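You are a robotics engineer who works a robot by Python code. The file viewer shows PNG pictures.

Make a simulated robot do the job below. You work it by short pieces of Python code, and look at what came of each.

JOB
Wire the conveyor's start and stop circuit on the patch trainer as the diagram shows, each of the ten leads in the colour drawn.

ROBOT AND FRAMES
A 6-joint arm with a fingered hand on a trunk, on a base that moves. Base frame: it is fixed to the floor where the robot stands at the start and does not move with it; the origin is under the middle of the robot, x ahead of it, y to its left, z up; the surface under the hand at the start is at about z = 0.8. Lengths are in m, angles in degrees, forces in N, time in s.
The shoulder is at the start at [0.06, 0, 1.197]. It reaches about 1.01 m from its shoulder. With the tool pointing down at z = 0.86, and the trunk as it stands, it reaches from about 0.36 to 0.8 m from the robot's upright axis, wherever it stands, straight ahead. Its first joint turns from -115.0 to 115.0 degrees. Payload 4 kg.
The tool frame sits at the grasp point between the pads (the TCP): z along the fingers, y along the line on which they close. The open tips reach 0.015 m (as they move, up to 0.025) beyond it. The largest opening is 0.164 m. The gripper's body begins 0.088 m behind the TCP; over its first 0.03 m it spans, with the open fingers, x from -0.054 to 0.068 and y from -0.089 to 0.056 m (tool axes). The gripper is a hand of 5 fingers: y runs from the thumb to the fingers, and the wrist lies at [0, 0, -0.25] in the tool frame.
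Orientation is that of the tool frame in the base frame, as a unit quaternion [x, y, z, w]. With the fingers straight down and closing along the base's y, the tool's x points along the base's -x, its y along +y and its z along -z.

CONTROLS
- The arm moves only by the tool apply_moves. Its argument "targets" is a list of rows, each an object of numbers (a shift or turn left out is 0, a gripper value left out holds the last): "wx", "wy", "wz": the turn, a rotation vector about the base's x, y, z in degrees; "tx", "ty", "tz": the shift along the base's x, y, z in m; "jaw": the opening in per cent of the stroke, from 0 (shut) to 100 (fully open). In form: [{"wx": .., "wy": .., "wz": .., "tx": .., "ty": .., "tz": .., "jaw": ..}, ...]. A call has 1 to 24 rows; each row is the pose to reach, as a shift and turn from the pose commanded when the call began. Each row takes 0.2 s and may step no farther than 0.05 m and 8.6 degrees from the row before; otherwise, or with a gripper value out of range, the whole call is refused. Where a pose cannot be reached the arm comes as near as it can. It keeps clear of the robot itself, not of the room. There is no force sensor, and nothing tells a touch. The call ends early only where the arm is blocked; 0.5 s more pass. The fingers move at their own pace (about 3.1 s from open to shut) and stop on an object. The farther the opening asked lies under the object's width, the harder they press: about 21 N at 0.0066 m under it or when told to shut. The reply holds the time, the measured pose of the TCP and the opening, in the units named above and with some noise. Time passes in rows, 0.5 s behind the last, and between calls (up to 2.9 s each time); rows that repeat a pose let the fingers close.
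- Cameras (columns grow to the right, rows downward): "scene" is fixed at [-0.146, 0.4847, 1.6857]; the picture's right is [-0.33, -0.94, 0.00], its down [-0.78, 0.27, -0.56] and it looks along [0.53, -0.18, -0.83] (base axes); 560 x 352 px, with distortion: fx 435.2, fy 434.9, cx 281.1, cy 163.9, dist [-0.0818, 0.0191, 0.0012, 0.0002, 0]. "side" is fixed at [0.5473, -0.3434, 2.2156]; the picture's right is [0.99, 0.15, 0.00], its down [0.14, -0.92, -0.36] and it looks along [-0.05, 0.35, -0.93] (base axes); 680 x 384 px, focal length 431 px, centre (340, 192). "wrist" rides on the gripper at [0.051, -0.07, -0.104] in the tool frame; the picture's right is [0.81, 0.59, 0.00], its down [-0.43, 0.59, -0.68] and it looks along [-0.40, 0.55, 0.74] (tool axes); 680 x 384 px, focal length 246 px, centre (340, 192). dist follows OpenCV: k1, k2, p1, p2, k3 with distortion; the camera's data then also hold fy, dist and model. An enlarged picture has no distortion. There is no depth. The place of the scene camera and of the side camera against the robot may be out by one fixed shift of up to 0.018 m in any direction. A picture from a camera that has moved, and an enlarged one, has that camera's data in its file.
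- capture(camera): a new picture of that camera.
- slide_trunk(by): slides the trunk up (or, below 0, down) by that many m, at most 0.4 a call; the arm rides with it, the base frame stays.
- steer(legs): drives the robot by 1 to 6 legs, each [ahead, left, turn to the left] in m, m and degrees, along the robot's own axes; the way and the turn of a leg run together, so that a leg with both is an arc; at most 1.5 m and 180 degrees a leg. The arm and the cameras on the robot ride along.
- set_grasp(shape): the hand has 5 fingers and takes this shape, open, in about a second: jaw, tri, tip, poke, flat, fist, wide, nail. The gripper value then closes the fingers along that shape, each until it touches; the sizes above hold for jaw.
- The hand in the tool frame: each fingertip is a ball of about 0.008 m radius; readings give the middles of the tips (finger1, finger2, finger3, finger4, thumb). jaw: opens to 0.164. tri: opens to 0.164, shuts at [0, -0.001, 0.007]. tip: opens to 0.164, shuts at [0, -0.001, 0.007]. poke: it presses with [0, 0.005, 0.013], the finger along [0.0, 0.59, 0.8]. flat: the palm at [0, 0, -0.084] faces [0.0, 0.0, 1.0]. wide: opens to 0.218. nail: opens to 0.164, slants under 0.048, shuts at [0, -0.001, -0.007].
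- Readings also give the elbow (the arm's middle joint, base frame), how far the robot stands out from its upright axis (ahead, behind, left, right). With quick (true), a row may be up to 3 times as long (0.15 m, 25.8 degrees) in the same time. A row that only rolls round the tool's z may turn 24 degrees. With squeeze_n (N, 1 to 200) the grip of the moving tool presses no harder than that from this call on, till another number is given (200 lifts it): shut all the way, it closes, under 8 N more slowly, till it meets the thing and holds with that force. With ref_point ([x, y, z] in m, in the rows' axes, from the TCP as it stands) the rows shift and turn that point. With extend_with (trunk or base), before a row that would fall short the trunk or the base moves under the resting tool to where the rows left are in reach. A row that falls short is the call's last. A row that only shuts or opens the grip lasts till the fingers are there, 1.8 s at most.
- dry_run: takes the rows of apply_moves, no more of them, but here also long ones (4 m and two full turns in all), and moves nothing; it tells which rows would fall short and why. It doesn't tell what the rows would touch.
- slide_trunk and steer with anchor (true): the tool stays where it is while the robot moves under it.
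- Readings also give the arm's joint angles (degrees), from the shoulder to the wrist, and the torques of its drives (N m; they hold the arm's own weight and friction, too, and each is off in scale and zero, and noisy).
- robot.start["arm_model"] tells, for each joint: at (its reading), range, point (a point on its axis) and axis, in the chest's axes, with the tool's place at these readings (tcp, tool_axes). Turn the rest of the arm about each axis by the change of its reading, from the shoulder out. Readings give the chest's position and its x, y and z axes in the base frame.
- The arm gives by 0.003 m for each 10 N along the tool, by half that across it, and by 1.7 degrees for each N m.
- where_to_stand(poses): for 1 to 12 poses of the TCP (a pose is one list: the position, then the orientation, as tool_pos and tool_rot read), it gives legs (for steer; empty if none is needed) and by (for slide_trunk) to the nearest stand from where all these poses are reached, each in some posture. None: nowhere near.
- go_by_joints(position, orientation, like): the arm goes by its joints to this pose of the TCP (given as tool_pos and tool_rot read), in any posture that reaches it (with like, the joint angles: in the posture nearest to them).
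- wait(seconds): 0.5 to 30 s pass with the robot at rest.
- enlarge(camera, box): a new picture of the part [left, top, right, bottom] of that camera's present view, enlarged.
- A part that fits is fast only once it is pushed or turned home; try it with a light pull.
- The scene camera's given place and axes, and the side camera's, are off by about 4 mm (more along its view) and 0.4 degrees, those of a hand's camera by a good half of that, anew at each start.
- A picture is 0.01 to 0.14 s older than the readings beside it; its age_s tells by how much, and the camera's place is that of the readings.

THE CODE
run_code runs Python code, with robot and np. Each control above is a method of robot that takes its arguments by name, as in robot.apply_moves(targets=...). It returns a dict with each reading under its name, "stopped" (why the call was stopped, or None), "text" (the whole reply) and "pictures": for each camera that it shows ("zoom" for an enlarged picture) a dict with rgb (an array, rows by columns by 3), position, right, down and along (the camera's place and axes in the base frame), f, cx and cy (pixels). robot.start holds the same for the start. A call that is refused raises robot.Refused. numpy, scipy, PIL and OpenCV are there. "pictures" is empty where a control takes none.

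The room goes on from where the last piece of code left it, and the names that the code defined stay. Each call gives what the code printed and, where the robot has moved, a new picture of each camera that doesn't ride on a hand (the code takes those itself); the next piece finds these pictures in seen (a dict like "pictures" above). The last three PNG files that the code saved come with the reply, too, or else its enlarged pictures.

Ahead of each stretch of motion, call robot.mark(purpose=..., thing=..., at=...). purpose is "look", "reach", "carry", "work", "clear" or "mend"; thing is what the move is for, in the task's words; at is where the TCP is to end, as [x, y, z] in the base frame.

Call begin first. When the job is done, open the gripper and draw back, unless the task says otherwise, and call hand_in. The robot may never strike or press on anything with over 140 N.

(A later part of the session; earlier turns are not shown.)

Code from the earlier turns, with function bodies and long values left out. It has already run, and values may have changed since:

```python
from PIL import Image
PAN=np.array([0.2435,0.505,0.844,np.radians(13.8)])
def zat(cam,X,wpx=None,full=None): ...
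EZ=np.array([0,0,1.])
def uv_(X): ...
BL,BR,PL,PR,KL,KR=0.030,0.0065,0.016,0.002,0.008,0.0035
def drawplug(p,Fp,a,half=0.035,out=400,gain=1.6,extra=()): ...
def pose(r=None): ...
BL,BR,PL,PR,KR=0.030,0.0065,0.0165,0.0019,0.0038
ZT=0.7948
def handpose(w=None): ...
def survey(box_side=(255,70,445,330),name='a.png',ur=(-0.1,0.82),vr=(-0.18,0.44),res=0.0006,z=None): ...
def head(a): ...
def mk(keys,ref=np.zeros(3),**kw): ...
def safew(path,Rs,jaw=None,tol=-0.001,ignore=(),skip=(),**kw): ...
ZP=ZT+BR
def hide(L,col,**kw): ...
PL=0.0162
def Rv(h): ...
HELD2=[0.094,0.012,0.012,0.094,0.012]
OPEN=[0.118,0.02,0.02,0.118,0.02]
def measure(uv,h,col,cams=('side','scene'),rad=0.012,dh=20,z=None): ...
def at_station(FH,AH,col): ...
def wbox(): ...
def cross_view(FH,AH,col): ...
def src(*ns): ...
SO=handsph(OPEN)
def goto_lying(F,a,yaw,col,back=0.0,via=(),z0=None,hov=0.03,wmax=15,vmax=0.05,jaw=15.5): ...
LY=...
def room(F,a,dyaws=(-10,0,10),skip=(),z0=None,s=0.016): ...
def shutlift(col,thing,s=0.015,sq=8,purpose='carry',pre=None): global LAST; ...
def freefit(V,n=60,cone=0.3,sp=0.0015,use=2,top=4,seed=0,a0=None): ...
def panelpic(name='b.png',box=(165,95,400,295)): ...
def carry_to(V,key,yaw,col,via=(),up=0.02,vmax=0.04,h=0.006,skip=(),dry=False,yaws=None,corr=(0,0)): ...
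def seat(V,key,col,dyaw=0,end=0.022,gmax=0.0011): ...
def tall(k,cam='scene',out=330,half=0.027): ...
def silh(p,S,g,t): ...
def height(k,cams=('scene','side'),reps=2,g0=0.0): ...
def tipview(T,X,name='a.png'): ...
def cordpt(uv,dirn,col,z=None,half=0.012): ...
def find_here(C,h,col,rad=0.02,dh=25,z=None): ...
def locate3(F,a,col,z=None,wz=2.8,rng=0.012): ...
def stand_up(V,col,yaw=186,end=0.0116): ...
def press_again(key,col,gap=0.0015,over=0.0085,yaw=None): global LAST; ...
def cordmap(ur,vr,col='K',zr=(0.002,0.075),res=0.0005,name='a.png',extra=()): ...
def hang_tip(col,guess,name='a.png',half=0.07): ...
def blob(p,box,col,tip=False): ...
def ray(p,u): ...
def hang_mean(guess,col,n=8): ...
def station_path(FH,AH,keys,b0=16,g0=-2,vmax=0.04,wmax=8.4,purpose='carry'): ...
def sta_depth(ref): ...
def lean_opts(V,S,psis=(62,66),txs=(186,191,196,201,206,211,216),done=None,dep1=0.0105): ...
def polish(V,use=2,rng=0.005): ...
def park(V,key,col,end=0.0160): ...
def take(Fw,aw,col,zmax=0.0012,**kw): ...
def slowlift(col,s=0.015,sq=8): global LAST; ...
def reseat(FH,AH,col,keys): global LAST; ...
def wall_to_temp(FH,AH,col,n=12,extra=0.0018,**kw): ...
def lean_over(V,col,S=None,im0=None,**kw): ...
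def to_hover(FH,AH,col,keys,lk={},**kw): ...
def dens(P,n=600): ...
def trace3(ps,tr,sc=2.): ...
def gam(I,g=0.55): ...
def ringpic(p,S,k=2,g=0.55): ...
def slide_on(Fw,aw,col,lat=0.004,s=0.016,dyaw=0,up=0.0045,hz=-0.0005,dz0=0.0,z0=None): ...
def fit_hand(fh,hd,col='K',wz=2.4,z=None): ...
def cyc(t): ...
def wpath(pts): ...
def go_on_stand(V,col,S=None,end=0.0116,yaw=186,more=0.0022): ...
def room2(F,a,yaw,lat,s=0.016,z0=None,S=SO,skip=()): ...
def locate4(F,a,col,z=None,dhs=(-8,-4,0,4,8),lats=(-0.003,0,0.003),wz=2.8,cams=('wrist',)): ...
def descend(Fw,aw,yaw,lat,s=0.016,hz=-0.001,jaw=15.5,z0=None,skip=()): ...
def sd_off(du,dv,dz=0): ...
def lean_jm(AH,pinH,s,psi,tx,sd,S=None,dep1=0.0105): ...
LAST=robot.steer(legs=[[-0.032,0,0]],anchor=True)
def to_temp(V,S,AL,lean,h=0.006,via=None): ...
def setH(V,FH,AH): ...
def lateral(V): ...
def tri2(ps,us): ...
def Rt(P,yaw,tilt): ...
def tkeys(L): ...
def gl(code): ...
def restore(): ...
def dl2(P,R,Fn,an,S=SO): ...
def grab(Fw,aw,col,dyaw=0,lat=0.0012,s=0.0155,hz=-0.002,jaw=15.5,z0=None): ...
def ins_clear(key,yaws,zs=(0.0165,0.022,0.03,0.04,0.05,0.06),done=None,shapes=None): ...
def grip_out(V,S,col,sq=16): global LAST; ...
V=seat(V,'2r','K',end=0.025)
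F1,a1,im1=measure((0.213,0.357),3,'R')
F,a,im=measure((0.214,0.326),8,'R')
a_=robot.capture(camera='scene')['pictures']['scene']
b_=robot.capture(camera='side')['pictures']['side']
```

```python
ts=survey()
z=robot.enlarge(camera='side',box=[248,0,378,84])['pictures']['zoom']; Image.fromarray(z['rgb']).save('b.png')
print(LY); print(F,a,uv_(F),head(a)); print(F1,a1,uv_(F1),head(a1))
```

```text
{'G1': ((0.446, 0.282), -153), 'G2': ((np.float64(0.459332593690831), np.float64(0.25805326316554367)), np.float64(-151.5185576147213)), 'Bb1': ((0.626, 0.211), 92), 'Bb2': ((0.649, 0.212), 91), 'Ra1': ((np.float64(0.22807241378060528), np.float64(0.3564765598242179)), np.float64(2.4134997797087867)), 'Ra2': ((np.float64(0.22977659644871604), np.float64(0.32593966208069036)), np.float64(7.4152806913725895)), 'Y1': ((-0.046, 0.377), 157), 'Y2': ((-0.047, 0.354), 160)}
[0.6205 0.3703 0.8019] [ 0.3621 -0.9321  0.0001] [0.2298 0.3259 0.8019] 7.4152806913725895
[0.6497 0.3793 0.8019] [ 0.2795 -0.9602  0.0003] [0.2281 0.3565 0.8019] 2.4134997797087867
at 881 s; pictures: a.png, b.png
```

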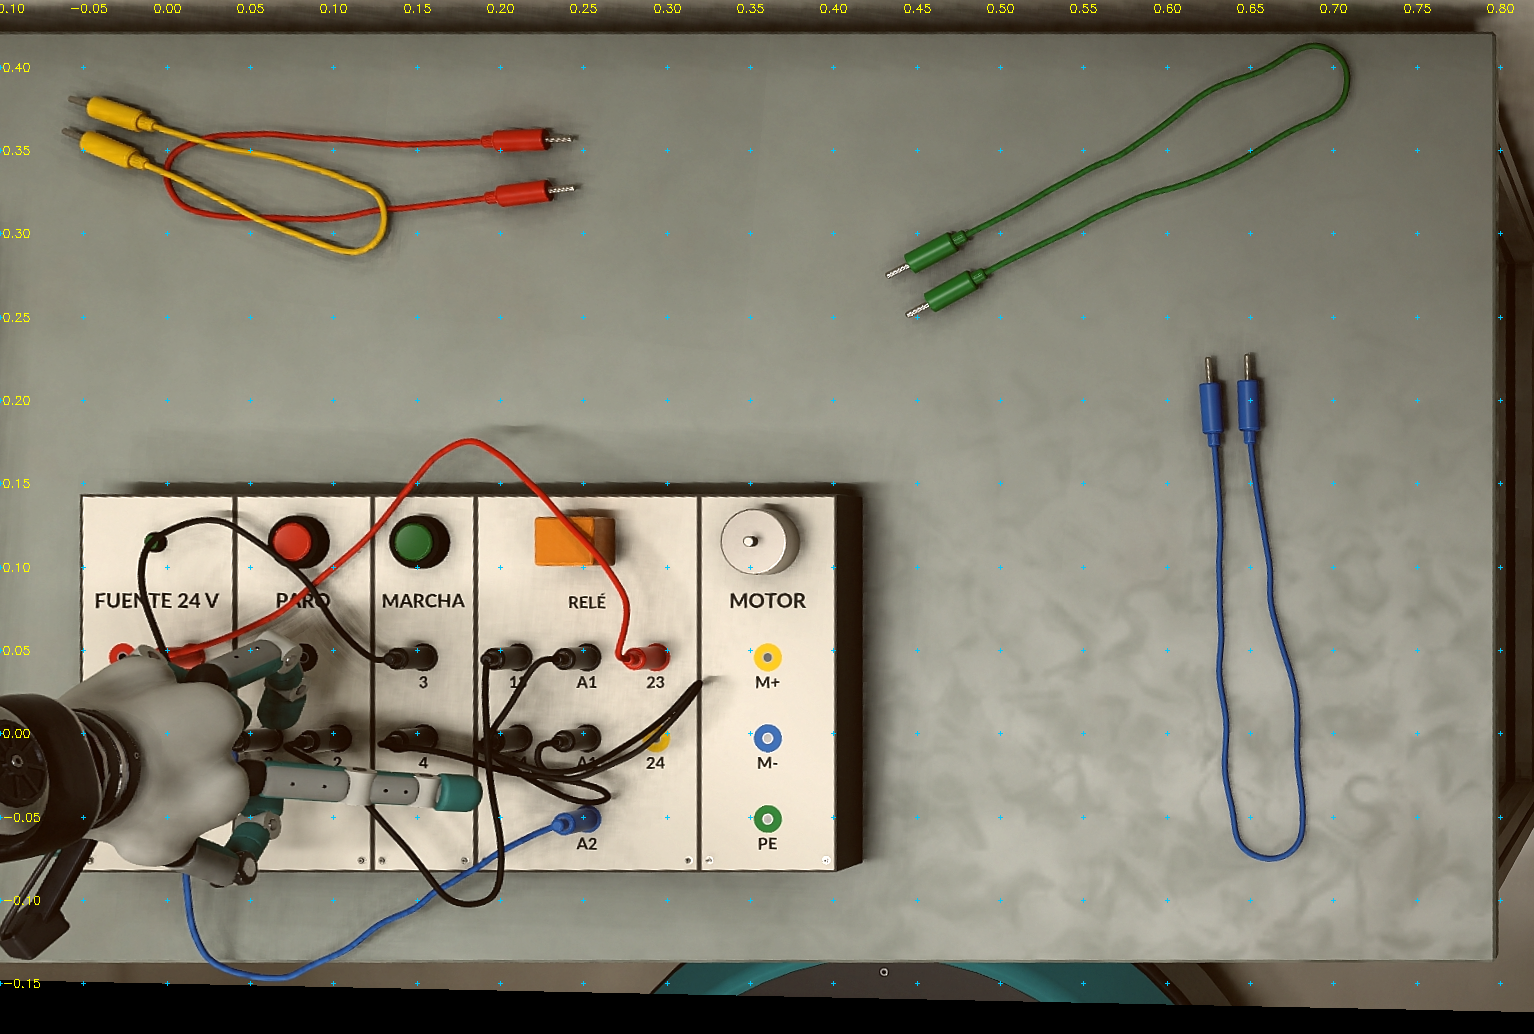

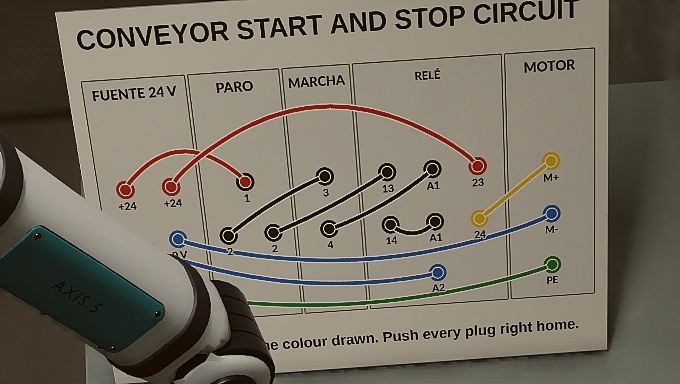

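```python
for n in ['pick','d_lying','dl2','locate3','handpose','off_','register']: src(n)
for yaw in (11,13,16):
    for lat in (0.0012,0.003,0.004,0.005):
        print(yaw,lat,room2(F,a,yaw,lat,skip=('Ra2',))[0])
room(F,a,dyaws=(4,6,9),skip=('Ra2',))
```

```text
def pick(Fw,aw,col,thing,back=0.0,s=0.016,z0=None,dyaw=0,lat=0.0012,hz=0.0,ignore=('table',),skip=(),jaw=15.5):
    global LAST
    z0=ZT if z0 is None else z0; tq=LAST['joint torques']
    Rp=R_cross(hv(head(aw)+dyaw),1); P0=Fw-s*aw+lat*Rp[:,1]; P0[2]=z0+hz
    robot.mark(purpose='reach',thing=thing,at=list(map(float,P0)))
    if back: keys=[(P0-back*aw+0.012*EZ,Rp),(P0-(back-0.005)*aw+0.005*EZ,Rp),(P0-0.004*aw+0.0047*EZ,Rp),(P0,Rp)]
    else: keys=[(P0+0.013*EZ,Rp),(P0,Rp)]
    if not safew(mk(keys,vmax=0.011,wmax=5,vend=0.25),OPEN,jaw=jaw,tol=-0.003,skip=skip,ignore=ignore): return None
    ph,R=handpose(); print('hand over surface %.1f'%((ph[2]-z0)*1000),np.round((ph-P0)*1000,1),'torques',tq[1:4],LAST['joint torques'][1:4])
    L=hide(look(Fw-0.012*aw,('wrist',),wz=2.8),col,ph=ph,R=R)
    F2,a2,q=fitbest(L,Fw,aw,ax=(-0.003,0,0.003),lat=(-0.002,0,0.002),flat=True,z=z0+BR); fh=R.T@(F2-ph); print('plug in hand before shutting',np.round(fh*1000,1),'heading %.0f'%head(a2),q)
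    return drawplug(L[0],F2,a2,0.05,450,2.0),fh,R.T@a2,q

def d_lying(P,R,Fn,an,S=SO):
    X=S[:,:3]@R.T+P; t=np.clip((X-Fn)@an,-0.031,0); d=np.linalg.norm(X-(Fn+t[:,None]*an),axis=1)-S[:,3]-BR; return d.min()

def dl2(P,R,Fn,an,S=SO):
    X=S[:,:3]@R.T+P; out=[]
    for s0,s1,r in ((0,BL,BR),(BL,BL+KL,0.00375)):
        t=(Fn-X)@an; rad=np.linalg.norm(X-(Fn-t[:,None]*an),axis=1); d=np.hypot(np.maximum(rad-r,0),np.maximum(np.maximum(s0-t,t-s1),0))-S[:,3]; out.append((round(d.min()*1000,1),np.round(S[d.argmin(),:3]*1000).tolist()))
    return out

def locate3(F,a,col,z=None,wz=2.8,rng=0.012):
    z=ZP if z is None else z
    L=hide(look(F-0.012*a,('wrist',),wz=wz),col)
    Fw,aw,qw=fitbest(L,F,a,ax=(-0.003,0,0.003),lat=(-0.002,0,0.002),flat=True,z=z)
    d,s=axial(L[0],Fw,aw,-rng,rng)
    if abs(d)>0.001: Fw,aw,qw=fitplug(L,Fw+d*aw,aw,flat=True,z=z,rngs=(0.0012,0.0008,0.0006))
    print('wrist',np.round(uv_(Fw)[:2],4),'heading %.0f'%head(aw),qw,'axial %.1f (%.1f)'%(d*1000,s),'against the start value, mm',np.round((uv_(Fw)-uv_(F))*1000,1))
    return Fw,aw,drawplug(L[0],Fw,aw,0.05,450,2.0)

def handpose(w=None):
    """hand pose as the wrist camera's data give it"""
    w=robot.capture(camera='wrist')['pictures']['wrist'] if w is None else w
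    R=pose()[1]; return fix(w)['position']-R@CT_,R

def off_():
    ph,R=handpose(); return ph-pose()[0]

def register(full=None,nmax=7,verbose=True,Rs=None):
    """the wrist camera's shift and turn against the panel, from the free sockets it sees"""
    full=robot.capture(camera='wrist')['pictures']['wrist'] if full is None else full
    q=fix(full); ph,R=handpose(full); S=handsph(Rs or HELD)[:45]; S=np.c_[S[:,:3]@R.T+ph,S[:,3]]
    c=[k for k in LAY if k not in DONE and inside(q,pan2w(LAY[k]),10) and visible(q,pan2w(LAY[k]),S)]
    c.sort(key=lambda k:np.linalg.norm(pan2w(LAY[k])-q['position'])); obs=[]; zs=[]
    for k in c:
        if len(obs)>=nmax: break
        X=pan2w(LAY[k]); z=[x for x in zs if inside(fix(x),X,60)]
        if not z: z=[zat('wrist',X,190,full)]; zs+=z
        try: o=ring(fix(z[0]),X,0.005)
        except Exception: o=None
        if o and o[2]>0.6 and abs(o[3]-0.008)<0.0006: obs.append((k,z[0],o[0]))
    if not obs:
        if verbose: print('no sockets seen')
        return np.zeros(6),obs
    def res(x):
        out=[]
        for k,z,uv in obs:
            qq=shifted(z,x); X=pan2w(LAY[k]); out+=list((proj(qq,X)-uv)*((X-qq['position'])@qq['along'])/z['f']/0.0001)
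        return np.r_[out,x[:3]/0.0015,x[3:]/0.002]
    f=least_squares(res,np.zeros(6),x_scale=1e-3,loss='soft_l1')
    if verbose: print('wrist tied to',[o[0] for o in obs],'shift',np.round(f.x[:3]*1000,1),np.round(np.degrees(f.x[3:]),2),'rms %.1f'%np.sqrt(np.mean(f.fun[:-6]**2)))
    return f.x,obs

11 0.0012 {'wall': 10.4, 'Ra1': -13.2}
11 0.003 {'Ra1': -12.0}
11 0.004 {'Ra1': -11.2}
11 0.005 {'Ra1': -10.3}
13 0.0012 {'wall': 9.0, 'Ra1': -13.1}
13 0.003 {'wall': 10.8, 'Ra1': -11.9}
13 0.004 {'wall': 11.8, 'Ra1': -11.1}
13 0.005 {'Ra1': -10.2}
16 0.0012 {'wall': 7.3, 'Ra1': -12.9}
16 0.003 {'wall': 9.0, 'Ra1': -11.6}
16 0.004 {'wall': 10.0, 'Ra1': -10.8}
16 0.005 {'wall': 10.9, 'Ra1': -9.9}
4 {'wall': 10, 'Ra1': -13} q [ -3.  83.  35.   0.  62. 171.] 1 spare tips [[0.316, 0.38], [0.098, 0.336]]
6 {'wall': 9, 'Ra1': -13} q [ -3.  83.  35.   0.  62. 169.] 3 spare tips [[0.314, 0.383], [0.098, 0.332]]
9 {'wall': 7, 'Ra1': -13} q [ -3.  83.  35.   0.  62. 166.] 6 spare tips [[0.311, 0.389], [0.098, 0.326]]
at 881 s; pictures: none, as the robot has not moved
```

```python
for yaw in (13,):
  for lat in (0.0012,0.004):
    Rp=Rv(yaw); P0=F-0.016*a+lat*Rp[:,1]; P0[2]=ZT
    print(lat,dl2(P0,Rp,F1,a1), dl2(P0,Rp,F,a))
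th=SO[(np.abs(SO[:,0])<0.004)&(SO[:,1]<0)&(SO[:,2]>-0.05)]
print(np.round(th*1000,1))
f2=SO[(SO[:,0]>0.004)&(SO[:,1]>0)&(SO[:,2]>-0.04)]
print(np.round(f2*1000,1))
print(BR,BL,KL,PL,ZP-ZT)
```

```text
0.0012 [(np.float64(-10.0), [-0.0, -32.0, -9.0]), (np.float64(-1.1), [-0.0, -32.0, -9.0])] [(np.float64(2.4), [14.0, 19.0, -6.0]), (np.float64(8.0), [-14.0, 19.0, -6.0])]
0.004 [(np.float64(-10.0), [-0.0, -32.0, -9.0]), (np.float64(-0.5), [-0.0, -40.0, -13.0])] [(np.float64(3.2), [-0.0, -24.0, -6.0]), (np.float64(9.9), [-0.0, -24.0, -6.0])]
[[ -0.  -24.   -5.8  10.2]
 [ -0.  -31.7  -9.2  10. ]
 [ -0.  -39.5 -12.6   9. ]
 [ -0.  -47.  -21.1   9. ]
 [ -0.  -54.6 -29.5   9.5]
 [ -0.  -62.1 -38.   10.5]]
[[ 14.1  19.4  -5.8  10.2]
 [ 18.7  25.7  -9.2  10. ]
 [ 23.2  32.  -12.6   9. ]
 [ 27.6  38.1 -21.1   9. ]
 [ 32.1  44.1 -29.5   9.5]
 [ 36.5  50.2 -38.   10.5]]
0.0065 0.03 0.008 0.0162 0.00649999999999995
at 881 s; pictures: none, as the robot has not moved
```

```python
THING='red lead'
o=goto_lying(F,a,14,'R',back=0.036,via=[(0.128,0.012,PAN[2]+0.13,180),(0.15,0.13,PAN[2]+0.14,115),(0.172,0.26,PAN[2]+0.085,38)],hov=0.028)
if o is not None:
    Fw,aw=o
    print(height('2r'))
    w=robot.capture(camera='wrist')['pictures']['wrist']; Image.fromarray(w['rgb']).resize((1360,768)).save('b.png')
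```

```text
rows 16 joint margin 0 chest 0.181 step 14 min q5 32 end [ -6.  79.  38.   0.  63. 172.] {'wall': 12, 'table': 26}
NOT RUN
at 881 s; pictures: none, as the robot has not moved
```

```python
o=goto_lying(F,a,17,'R',back=0.036,via=[(0.128,0.012,PAN[2]+0.13,180),(0.15,0.13,PAN[2]+0.14,115),(0.172,0.255,PAN[2]+0.085,40)],hov=0.028)
if o is not None:
    Fw,aw=o
    print(height('2r'))
    w=robot.capture(camera='wrist')['pictures']['wrist']; Image.fromarray(w['rgb']).resize((1360,768)).save('b.png')
```

```text
rows 16 joint margin 3 chest 0.181 step 15 min q5 32 end [ -6.  79.  38.   0.  63. 169.] {'wall': 10, 'table': 26}
t 884.3 err mm [-0.6 -0.1  2.8] deg 0.34 width 0.026 q [-5.8, 76.5, 0.0, 41.7, -0.1, 61.5, 168.9]
wrist [0.232  0.3261] heading 8 (35, 49) axial 0.0 (5.7) against the start value, mm [2.3 0.2 0. ]
(np.float64(-0.415634670568883), array([-0.2449,  0.165 ]), [[17, 9, 8, 7], [17, 10, 8, 8]], 0.15531324214627376)
at 884 s; pictures: scene, side, a.png, b.png
```

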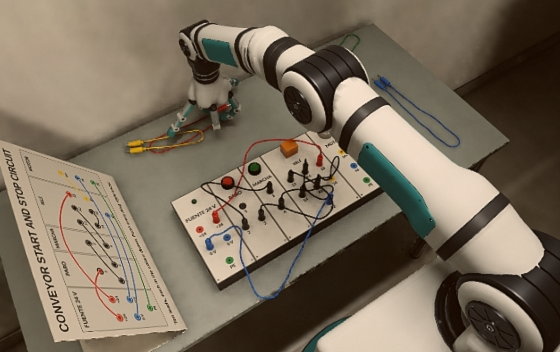

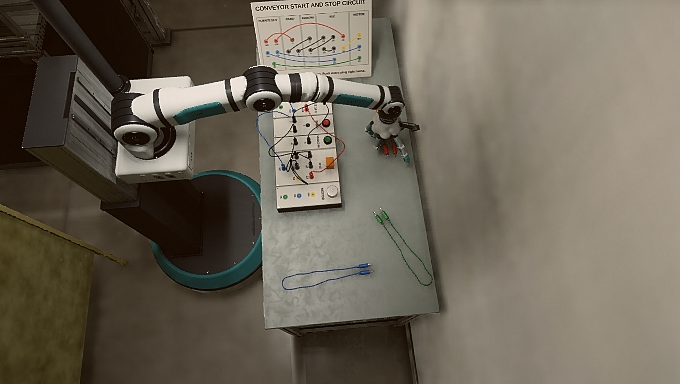

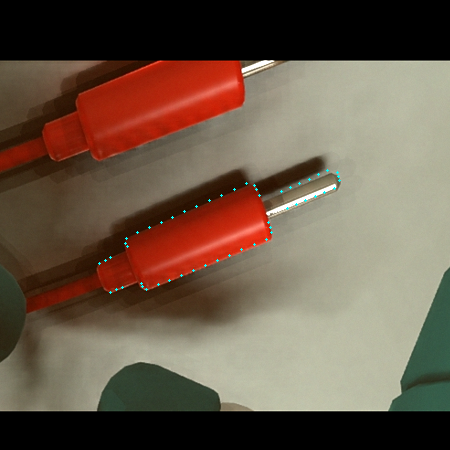

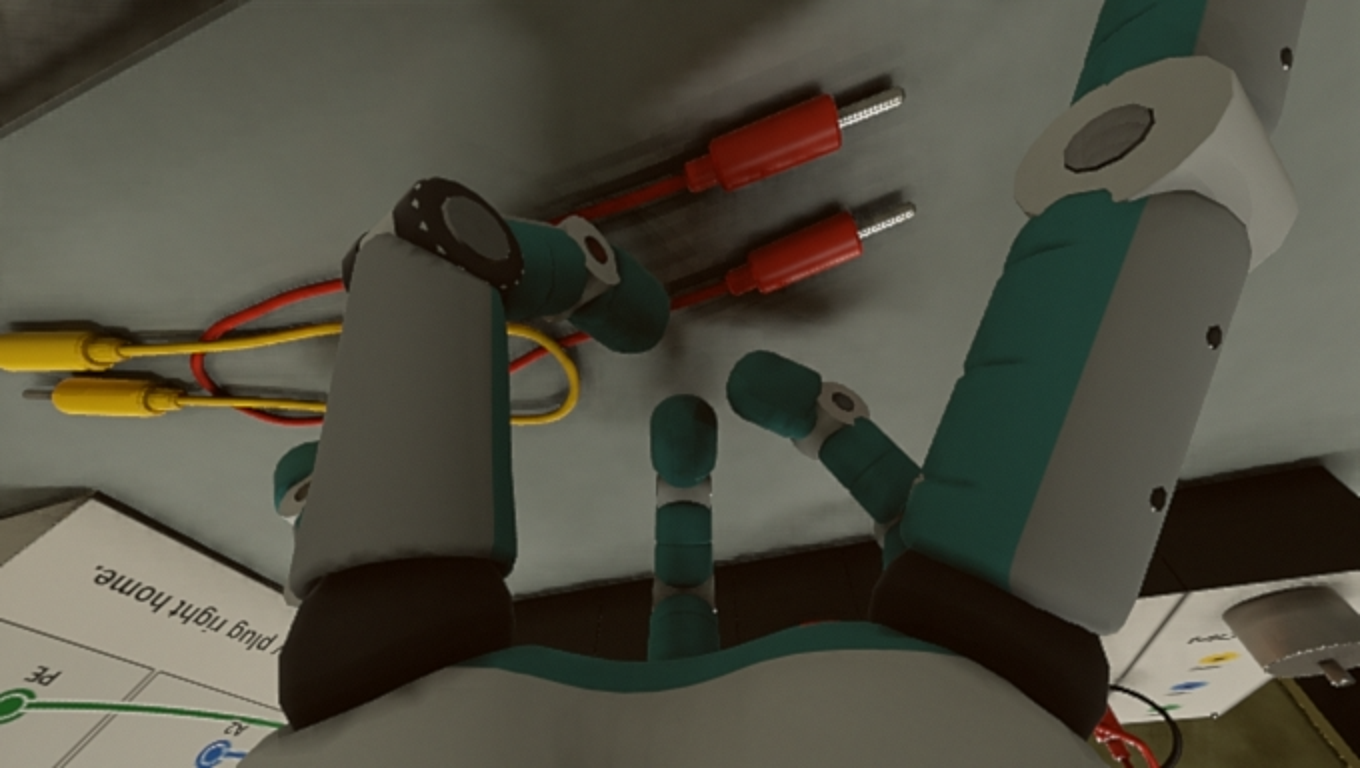

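```python
def slide_in(Fw,aw,y0,y1,lat=0.003,s=0.016,back=0.036,hz=-0.002,jaw=15.5):
    R0,R1=Rv(y0),Rv(y1); P0=Fw-s*aw+lat*R1[:,1]; P0[2]=ZT+hz; tq=LAST['joint torques']
    robot.mark(purpose='reach',thing=THING,at=list(map(float,P0)))
    keys=[(P0-back*aw+0.012*EZ,R0),(P0-(back-0.005)*aw+0.005*EZ,R0),(P0-0.004*aw+0.0047*EZ,R1),(P0,R1)]
    if not safew(mk(keys,vmax=0.011,wmax=5,vend=0.25),OPEN,jaw=jaw,tol=-0.003,ignore=('table',)): return False
    ph,R=handpose(); print('hand over surface %.1f'%((ph[2]-ZT)*1000),np.round((ph-P0)*1000,1),'torques',tq[1:4],LAST['joint torques'][1:4]); return True
if slide_in(Fw,aw,16.5,13.5):
    Fn,an=locate4(Fw,aw,'R',dhs=(-3,0,3),lats=(-0.002,0,0.002))
    w=robot.capture(camera='wrist')['pictures']['wrist']; Image.fromarray(gam(w['rgb'],0.8)).resize((1360,768)).save('b.png')
```

```text
rows 8 joint margin 3 chest 0.423 step 2 min q5 61 end [ -3.  83.  36.   0.  62. 169.] {'wall': 10, 'table': -6}
t 886.3 err mm [0.6 0.6 1.4] deg 0.17 width 0.0262 q [-2.5, 81.3, 0.0, 37.1, 0.1, 61.5, 168.6]
hand over surface -0.1 [ 1.8 -2.1  1.9] torques [-30.9, -0.89, -6.99] [-28.47, -0.96, -6.65]
[0.2351 0.3262] heading 7 (41, 46) 3.2 in hand [16.3 -0.1 -6.6] [ 0.99  0.12 -0.  ]
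at 887 s; pictures: scene, side, a.png, b.png
```

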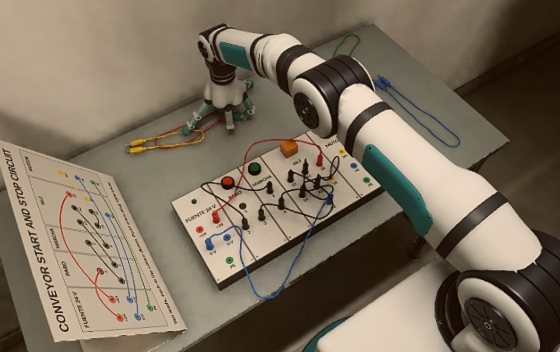

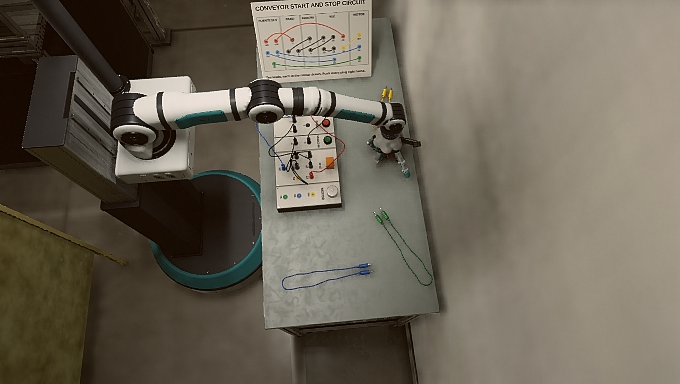

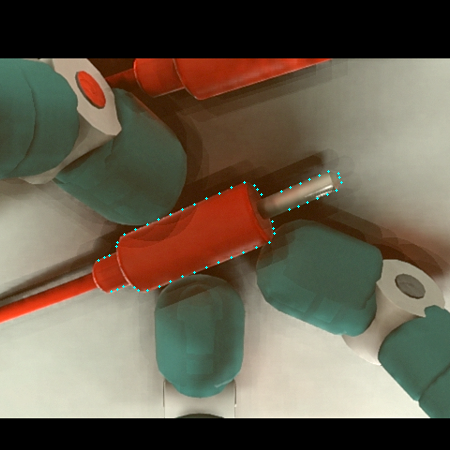

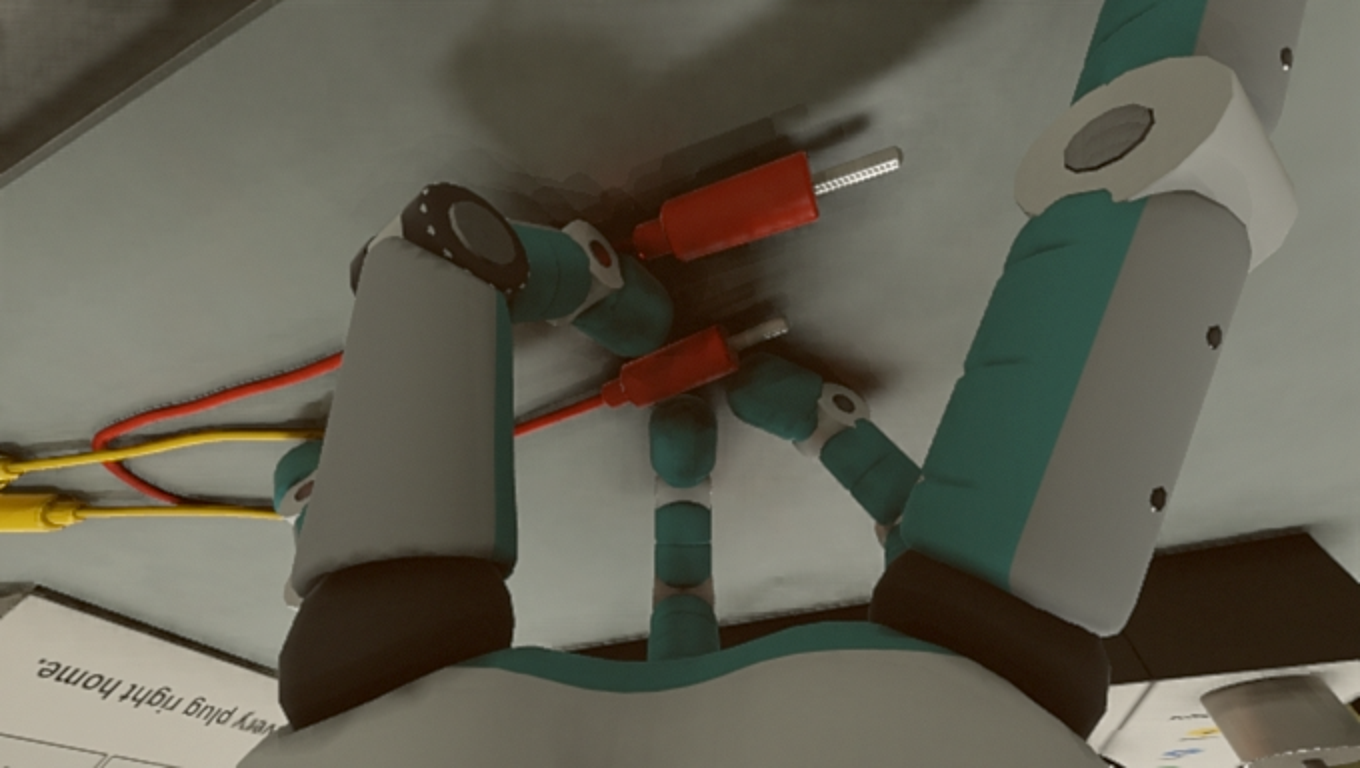

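```python
FH,AH,im=shutlift('R',THING,0.0163); Image.fromarray(gam(im,0.8)).save('a.png')
w=robot.capture(camera='wrist')['pictures']['wrist']; Image.fromarray(gam(w['rgb'],0.8)).resize((1360,768)).save('b.png')
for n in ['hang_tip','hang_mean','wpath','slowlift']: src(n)
```

```text
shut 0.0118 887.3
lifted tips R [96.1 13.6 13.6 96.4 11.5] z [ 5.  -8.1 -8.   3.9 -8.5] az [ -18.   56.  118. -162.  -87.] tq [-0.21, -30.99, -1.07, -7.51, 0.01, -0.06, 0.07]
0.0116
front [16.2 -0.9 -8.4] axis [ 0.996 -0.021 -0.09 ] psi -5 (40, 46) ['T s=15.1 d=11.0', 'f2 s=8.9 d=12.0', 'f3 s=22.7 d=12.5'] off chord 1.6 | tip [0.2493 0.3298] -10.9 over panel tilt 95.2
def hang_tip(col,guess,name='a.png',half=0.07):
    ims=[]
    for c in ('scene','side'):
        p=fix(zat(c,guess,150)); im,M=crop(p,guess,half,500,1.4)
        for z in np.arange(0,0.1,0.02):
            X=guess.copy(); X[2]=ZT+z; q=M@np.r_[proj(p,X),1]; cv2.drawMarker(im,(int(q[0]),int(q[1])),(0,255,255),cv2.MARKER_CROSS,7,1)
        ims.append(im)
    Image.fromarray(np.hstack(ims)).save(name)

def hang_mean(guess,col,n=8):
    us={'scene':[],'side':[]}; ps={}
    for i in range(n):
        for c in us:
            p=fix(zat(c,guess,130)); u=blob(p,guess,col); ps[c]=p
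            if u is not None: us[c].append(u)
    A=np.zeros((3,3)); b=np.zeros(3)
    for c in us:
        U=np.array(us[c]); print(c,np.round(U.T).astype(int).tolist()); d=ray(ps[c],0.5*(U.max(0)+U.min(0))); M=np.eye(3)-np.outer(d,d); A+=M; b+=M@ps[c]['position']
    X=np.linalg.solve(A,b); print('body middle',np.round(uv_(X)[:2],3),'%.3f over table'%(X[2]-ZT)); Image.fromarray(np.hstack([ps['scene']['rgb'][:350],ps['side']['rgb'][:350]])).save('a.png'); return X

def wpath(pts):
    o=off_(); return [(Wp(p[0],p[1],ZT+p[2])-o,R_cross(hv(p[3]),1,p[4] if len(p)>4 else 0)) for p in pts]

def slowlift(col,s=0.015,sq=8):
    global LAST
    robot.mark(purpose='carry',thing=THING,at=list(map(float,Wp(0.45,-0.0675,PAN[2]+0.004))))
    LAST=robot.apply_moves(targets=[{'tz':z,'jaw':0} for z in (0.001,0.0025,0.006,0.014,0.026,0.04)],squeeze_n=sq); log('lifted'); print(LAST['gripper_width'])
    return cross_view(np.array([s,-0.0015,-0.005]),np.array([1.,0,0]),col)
at 889 s; pictures: scene, side, a.png, b.png
```

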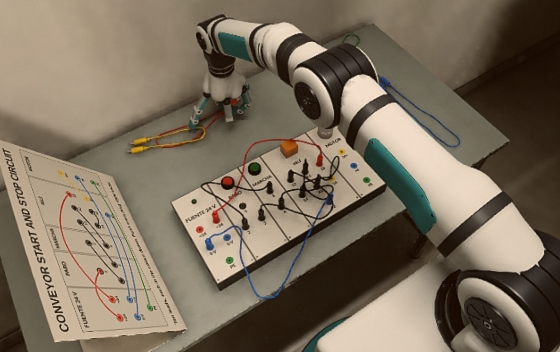

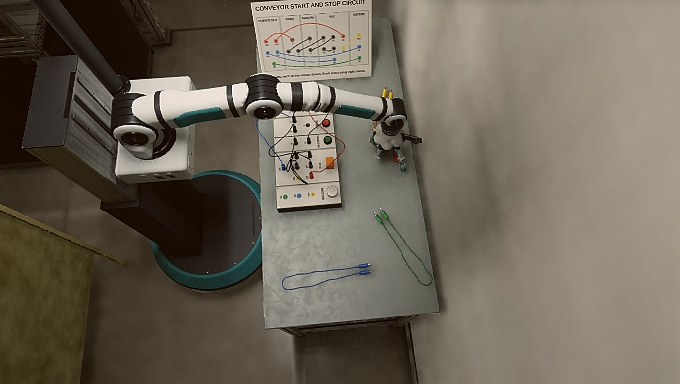

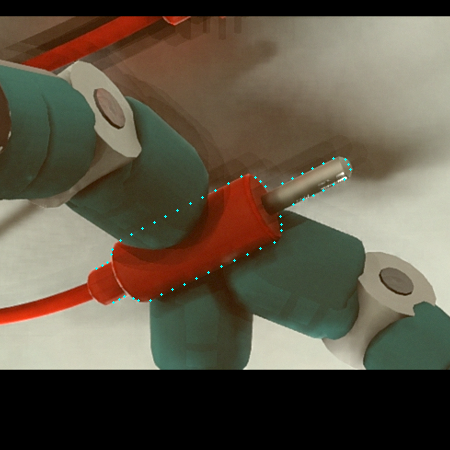

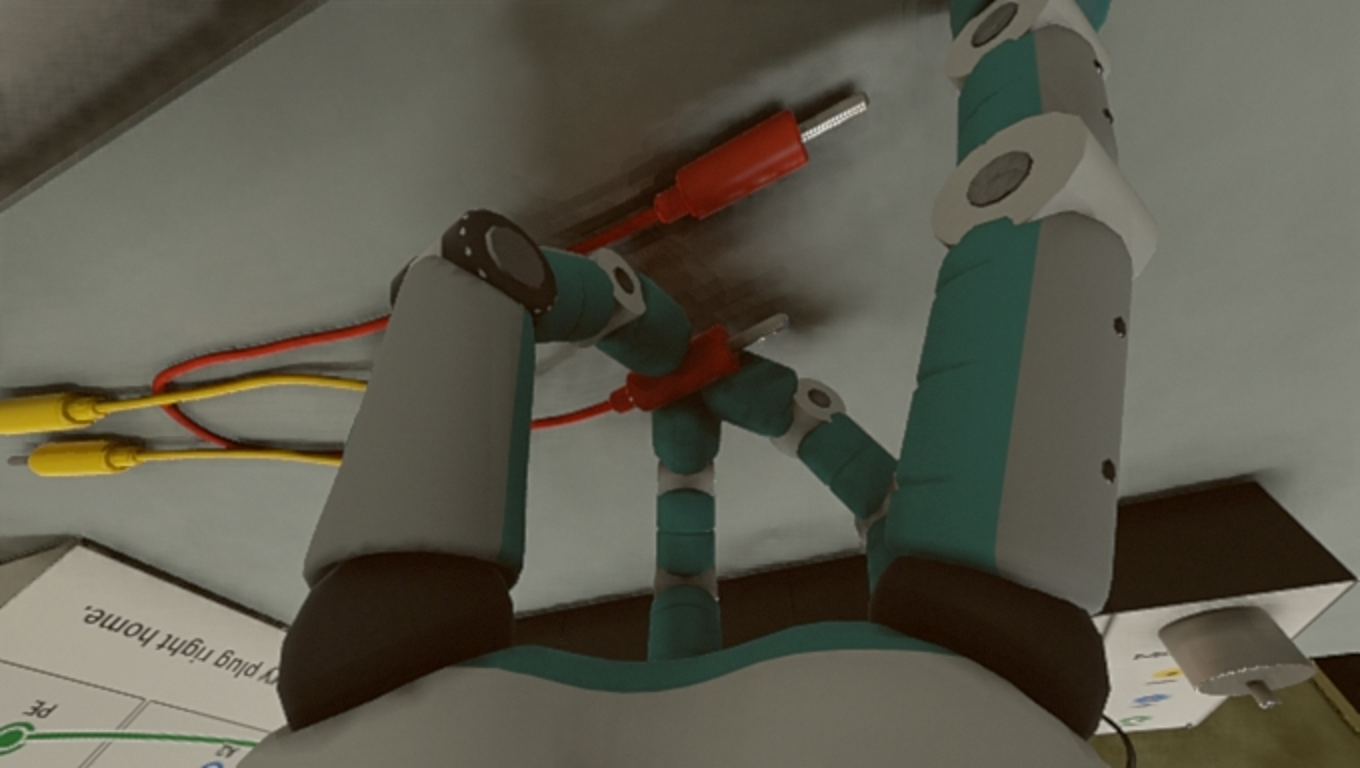

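```python
keys=tkeys([(0.27,0.325,0.04,13,0),(0.38,0.31,0.052,13,0),(0.49,0.295,0.07,16,0)])
robot.mark(purpose='carry',thing=THING+': draw it out from under the yellow lead',at=list(map(float,keys[-1][0])))
if safew(mk(keys,vmax=0.028,wmax=8,vend=0.3,vstart=0.3),HELD2,jaw=0,squeeze_n=8):
    FH,AH,im=cross_view(FH,AH,'R'); Image.fromarray(gam(im,0.8)).save('b.png'); ts=survey()
```

```text
rows 13 joint margin 4 chest 0.409 step 3 min q5 62 end [ 19.  78.  34.   0.  68. 145.] {'wall': 7, 'table': 14}
t 892.8 err mm [ 1.2 -0.7 -0.9] deg 0.07 width 0.0116 q [18.8, 77.1, 0.0, 34.5, 0.0, 68.3, 145.1]
front [16.2 -0.7 -8.5] axis [ 0.996 -0.019 -0.082] psi -5 (42, 44) ['T s=15.2 d=11.1', 'f2 s=8.9 d=11.9', 'f3 s=22.7 d=12.4'] off chord 1.3 | tip [0.5222 0.306 ] 34.8 over panel tilt 94.7
at 893 s; pictures: scene, side, b.png, a.png
```

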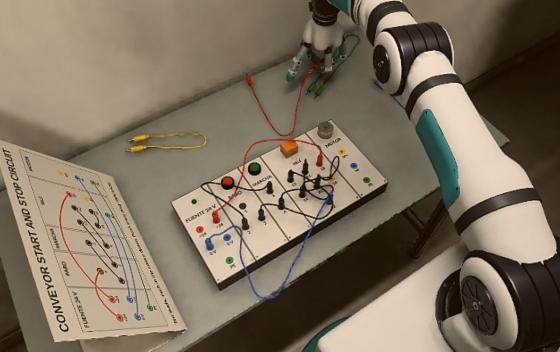

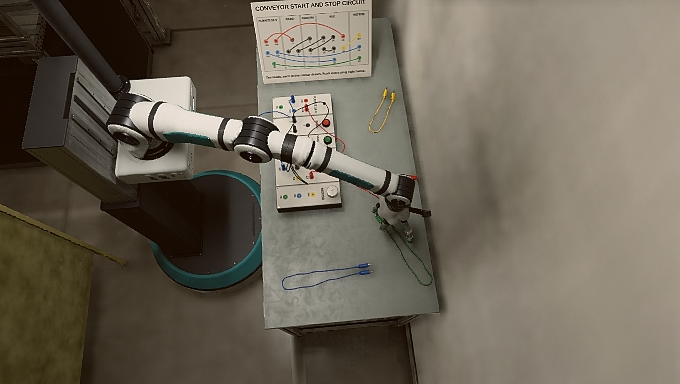

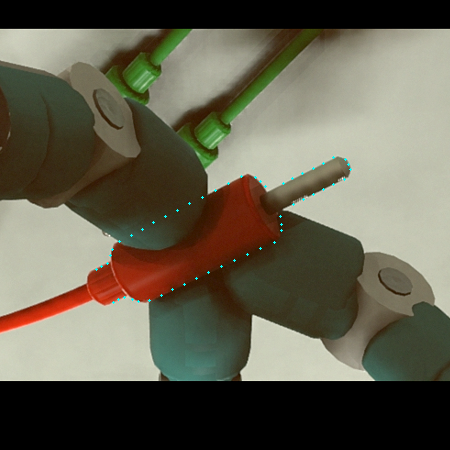

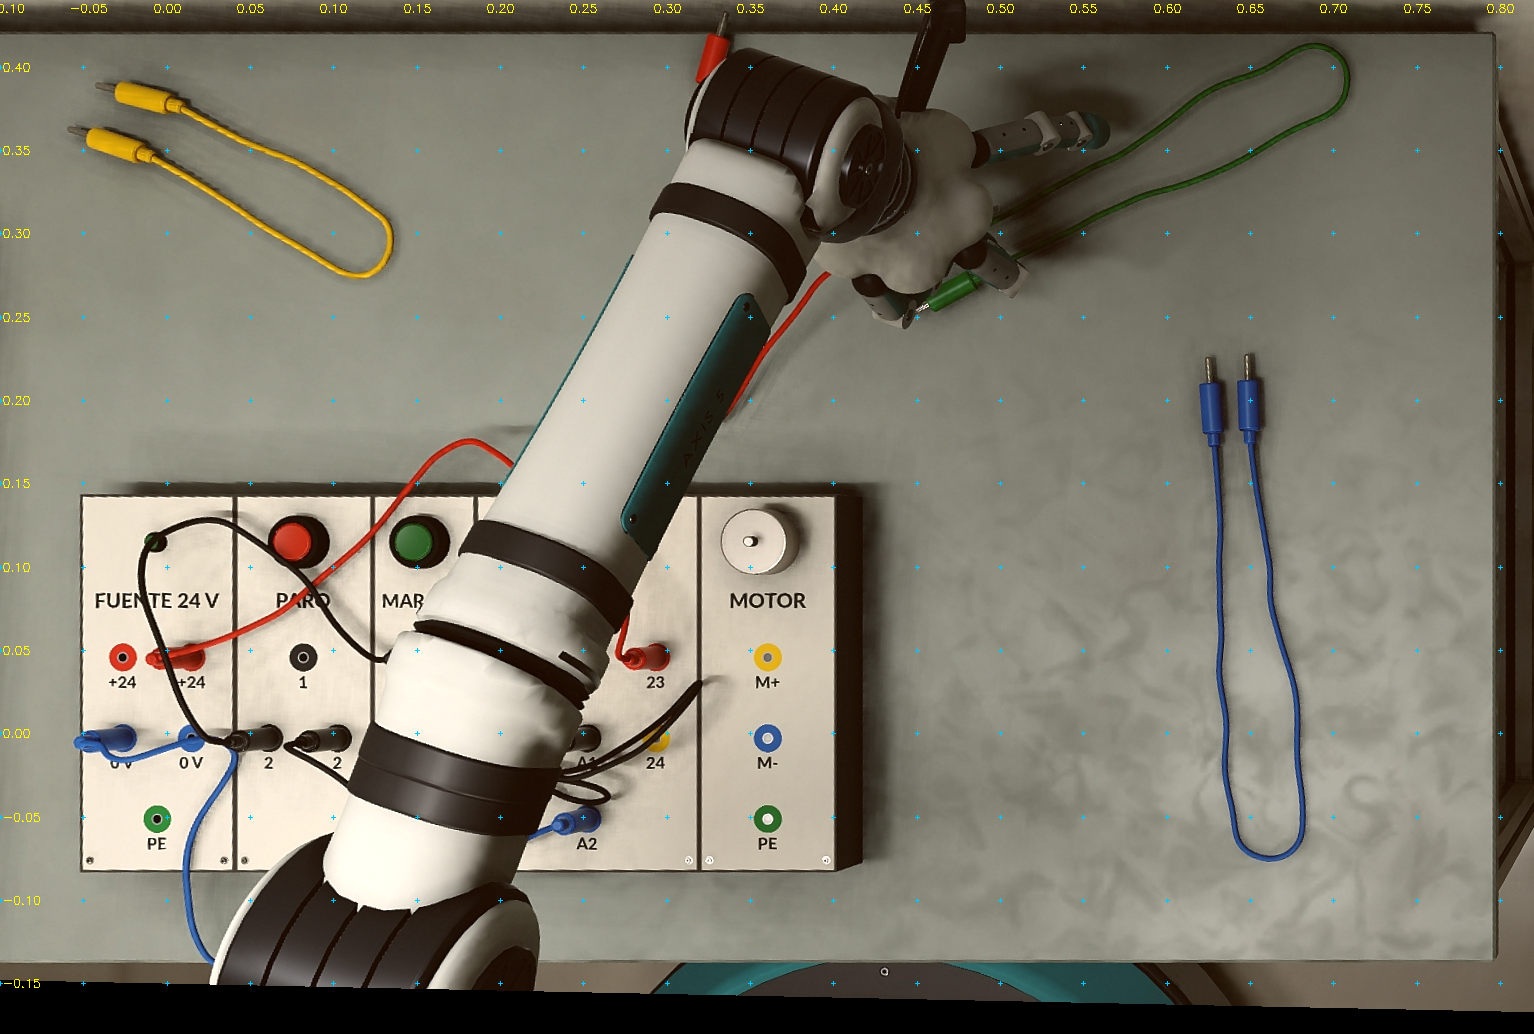

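```python
keys=[(0.49,0.275,ZT+0.14,38,3),(0.485,0.21,ZT+0.21,98,5),(0.49,0.11,ZT+0.215,160,6),(0.495,0.01,ZT+0.16,179,8),(0.487,-0.055,0.89,182,11)]
path,K,ref=station_path(FH,AH,keys,vmax=0.035)
if safew(path,HELD2,jaw=0,squeeze_n=8):
    FH,AH,im,x=at_station(FH,AH,'R'); Image.fromarray(gam(im,0.8)).save('b.png'); ts=survey()
```

```text
rows 28 joint margin 9 chest 0.142 step 28 min q5 14 end [ 22.  35. 133. -73.  15.  50.] {'panel': 5, 'table': 1}
t 900.4 err mm [-1.6 -1.   3.9] deg 0.28 width 0.0115 q [21.9, 33.4, 0.0, 133.4, -69.9, 14.8, 46.3]
front [15.6 -0.9 -8. ] axis [ 0.993 -0.025 -0.111] psi -6 (38, 39) ['T s=14.5 d=11.2', 'f2 s=8.4 d=12.0', 'f3 s=23.6 d=11.3'] off chord 2.4 | tip [ 0.42   -0.0694] -1.4 over panel tilt 80.4
no sockets seen
tip [ 0.42   -0.0694] 1.4 under the top
at 900 s; pictures: scene, side, b.png, a.png
```

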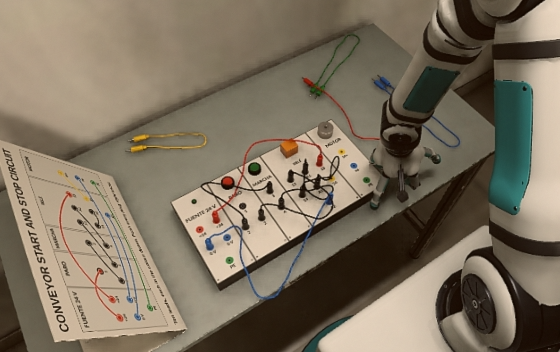

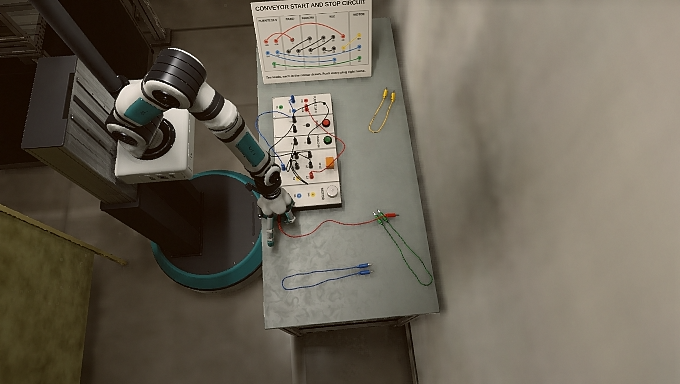

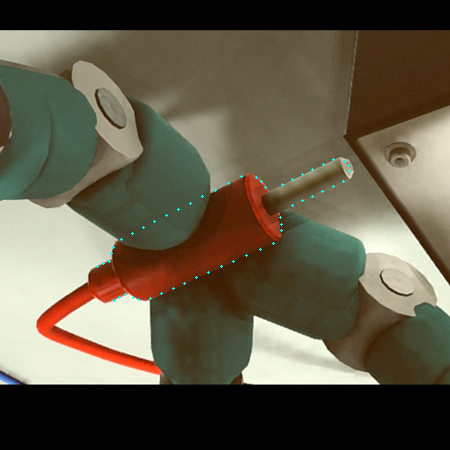

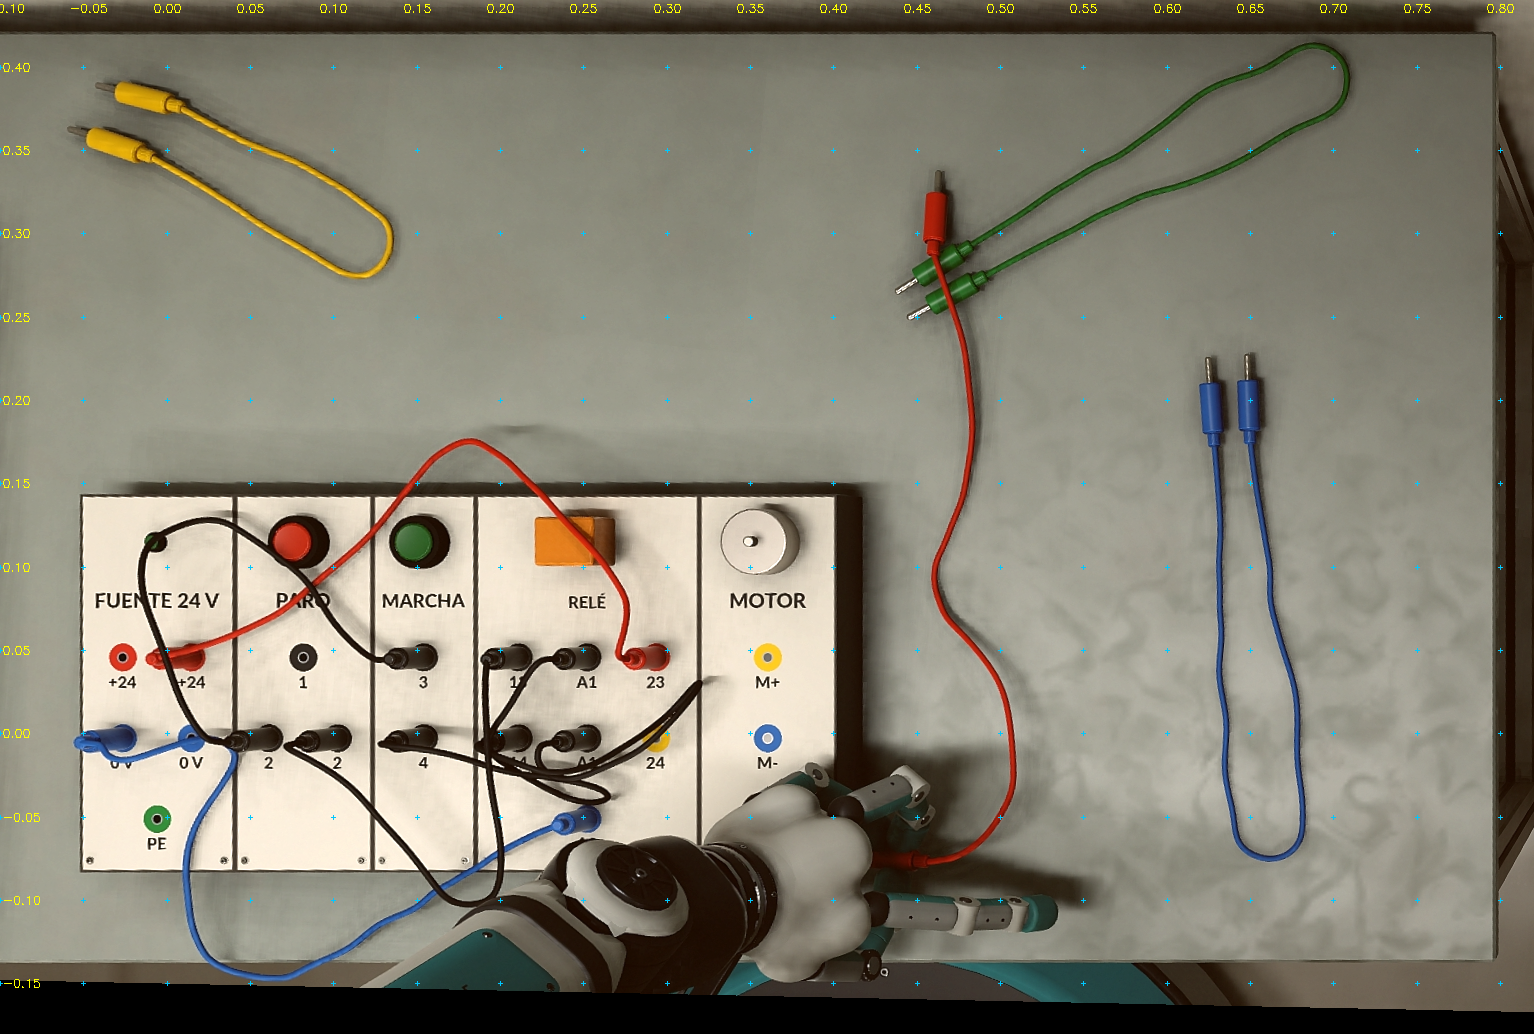

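```python
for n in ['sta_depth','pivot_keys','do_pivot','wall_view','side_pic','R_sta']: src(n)
ph,R=handpose(); print(np.round(uv_(ph),4),np.round(uv_(pose()[0]),4),LAST['joint torques'])
tips=np.array(LAST['fingertips']); print(np.round((tips@R.T+ph)[:,2]-ZT-0.008,4))
print(sta_depth(ref), np.round(uv_(K[0][0]),4), np.round(uv_(ph+R@ref),4))
w=robot.capture(camera='wrist')['pictures']['wrist']; Image.fromarray(gam(w['rgb'],0.8)).resize((1360,768)).save('b.png')
Fh=ph+R@FH; p=hide([zat('scene',Fh)],'R')[0]; Image.fromarray(gam(drawplug(p,Fh,R@AH,0.06,700,1.5),0.8)).save('a.png')
```

```text
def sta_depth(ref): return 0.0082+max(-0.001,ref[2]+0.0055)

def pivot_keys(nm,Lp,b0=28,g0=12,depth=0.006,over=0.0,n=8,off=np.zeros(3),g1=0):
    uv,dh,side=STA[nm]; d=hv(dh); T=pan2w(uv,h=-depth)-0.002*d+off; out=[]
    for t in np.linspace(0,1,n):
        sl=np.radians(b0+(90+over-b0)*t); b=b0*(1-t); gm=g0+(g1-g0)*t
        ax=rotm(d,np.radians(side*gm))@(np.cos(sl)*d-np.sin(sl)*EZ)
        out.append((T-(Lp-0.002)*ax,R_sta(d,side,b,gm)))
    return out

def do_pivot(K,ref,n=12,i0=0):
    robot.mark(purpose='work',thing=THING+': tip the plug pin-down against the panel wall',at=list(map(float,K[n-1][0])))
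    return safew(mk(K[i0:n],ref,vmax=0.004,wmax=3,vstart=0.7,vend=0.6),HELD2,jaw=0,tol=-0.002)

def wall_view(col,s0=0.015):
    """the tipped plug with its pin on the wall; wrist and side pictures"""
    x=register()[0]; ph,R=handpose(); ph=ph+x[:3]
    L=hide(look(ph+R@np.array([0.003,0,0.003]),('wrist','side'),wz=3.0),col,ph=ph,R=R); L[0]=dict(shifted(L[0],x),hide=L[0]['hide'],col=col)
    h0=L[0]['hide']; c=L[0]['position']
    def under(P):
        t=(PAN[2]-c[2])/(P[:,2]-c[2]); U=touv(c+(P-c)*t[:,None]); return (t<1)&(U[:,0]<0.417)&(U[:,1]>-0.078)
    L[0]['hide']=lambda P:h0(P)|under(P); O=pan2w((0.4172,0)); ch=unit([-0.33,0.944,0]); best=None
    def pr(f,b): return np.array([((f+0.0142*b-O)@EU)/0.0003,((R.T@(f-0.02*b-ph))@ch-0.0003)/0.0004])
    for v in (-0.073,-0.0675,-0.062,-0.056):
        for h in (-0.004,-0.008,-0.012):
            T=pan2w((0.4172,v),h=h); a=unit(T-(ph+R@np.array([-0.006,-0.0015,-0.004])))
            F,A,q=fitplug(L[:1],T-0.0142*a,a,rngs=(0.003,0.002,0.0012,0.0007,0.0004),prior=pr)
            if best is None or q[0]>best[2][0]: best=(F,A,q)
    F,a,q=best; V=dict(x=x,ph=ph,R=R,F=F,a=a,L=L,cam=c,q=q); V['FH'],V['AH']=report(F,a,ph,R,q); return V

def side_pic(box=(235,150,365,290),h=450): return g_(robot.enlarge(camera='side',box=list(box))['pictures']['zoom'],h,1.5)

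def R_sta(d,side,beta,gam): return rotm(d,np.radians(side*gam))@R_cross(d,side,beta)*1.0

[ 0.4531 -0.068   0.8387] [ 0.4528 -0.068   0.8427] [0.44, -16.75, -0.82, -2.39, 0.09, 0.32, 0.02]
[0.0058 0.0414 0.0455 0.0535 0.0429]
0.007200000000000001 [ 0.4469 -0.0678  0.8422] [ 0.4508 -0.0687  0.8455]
at 900 s; pictures: b.png, a.png
```

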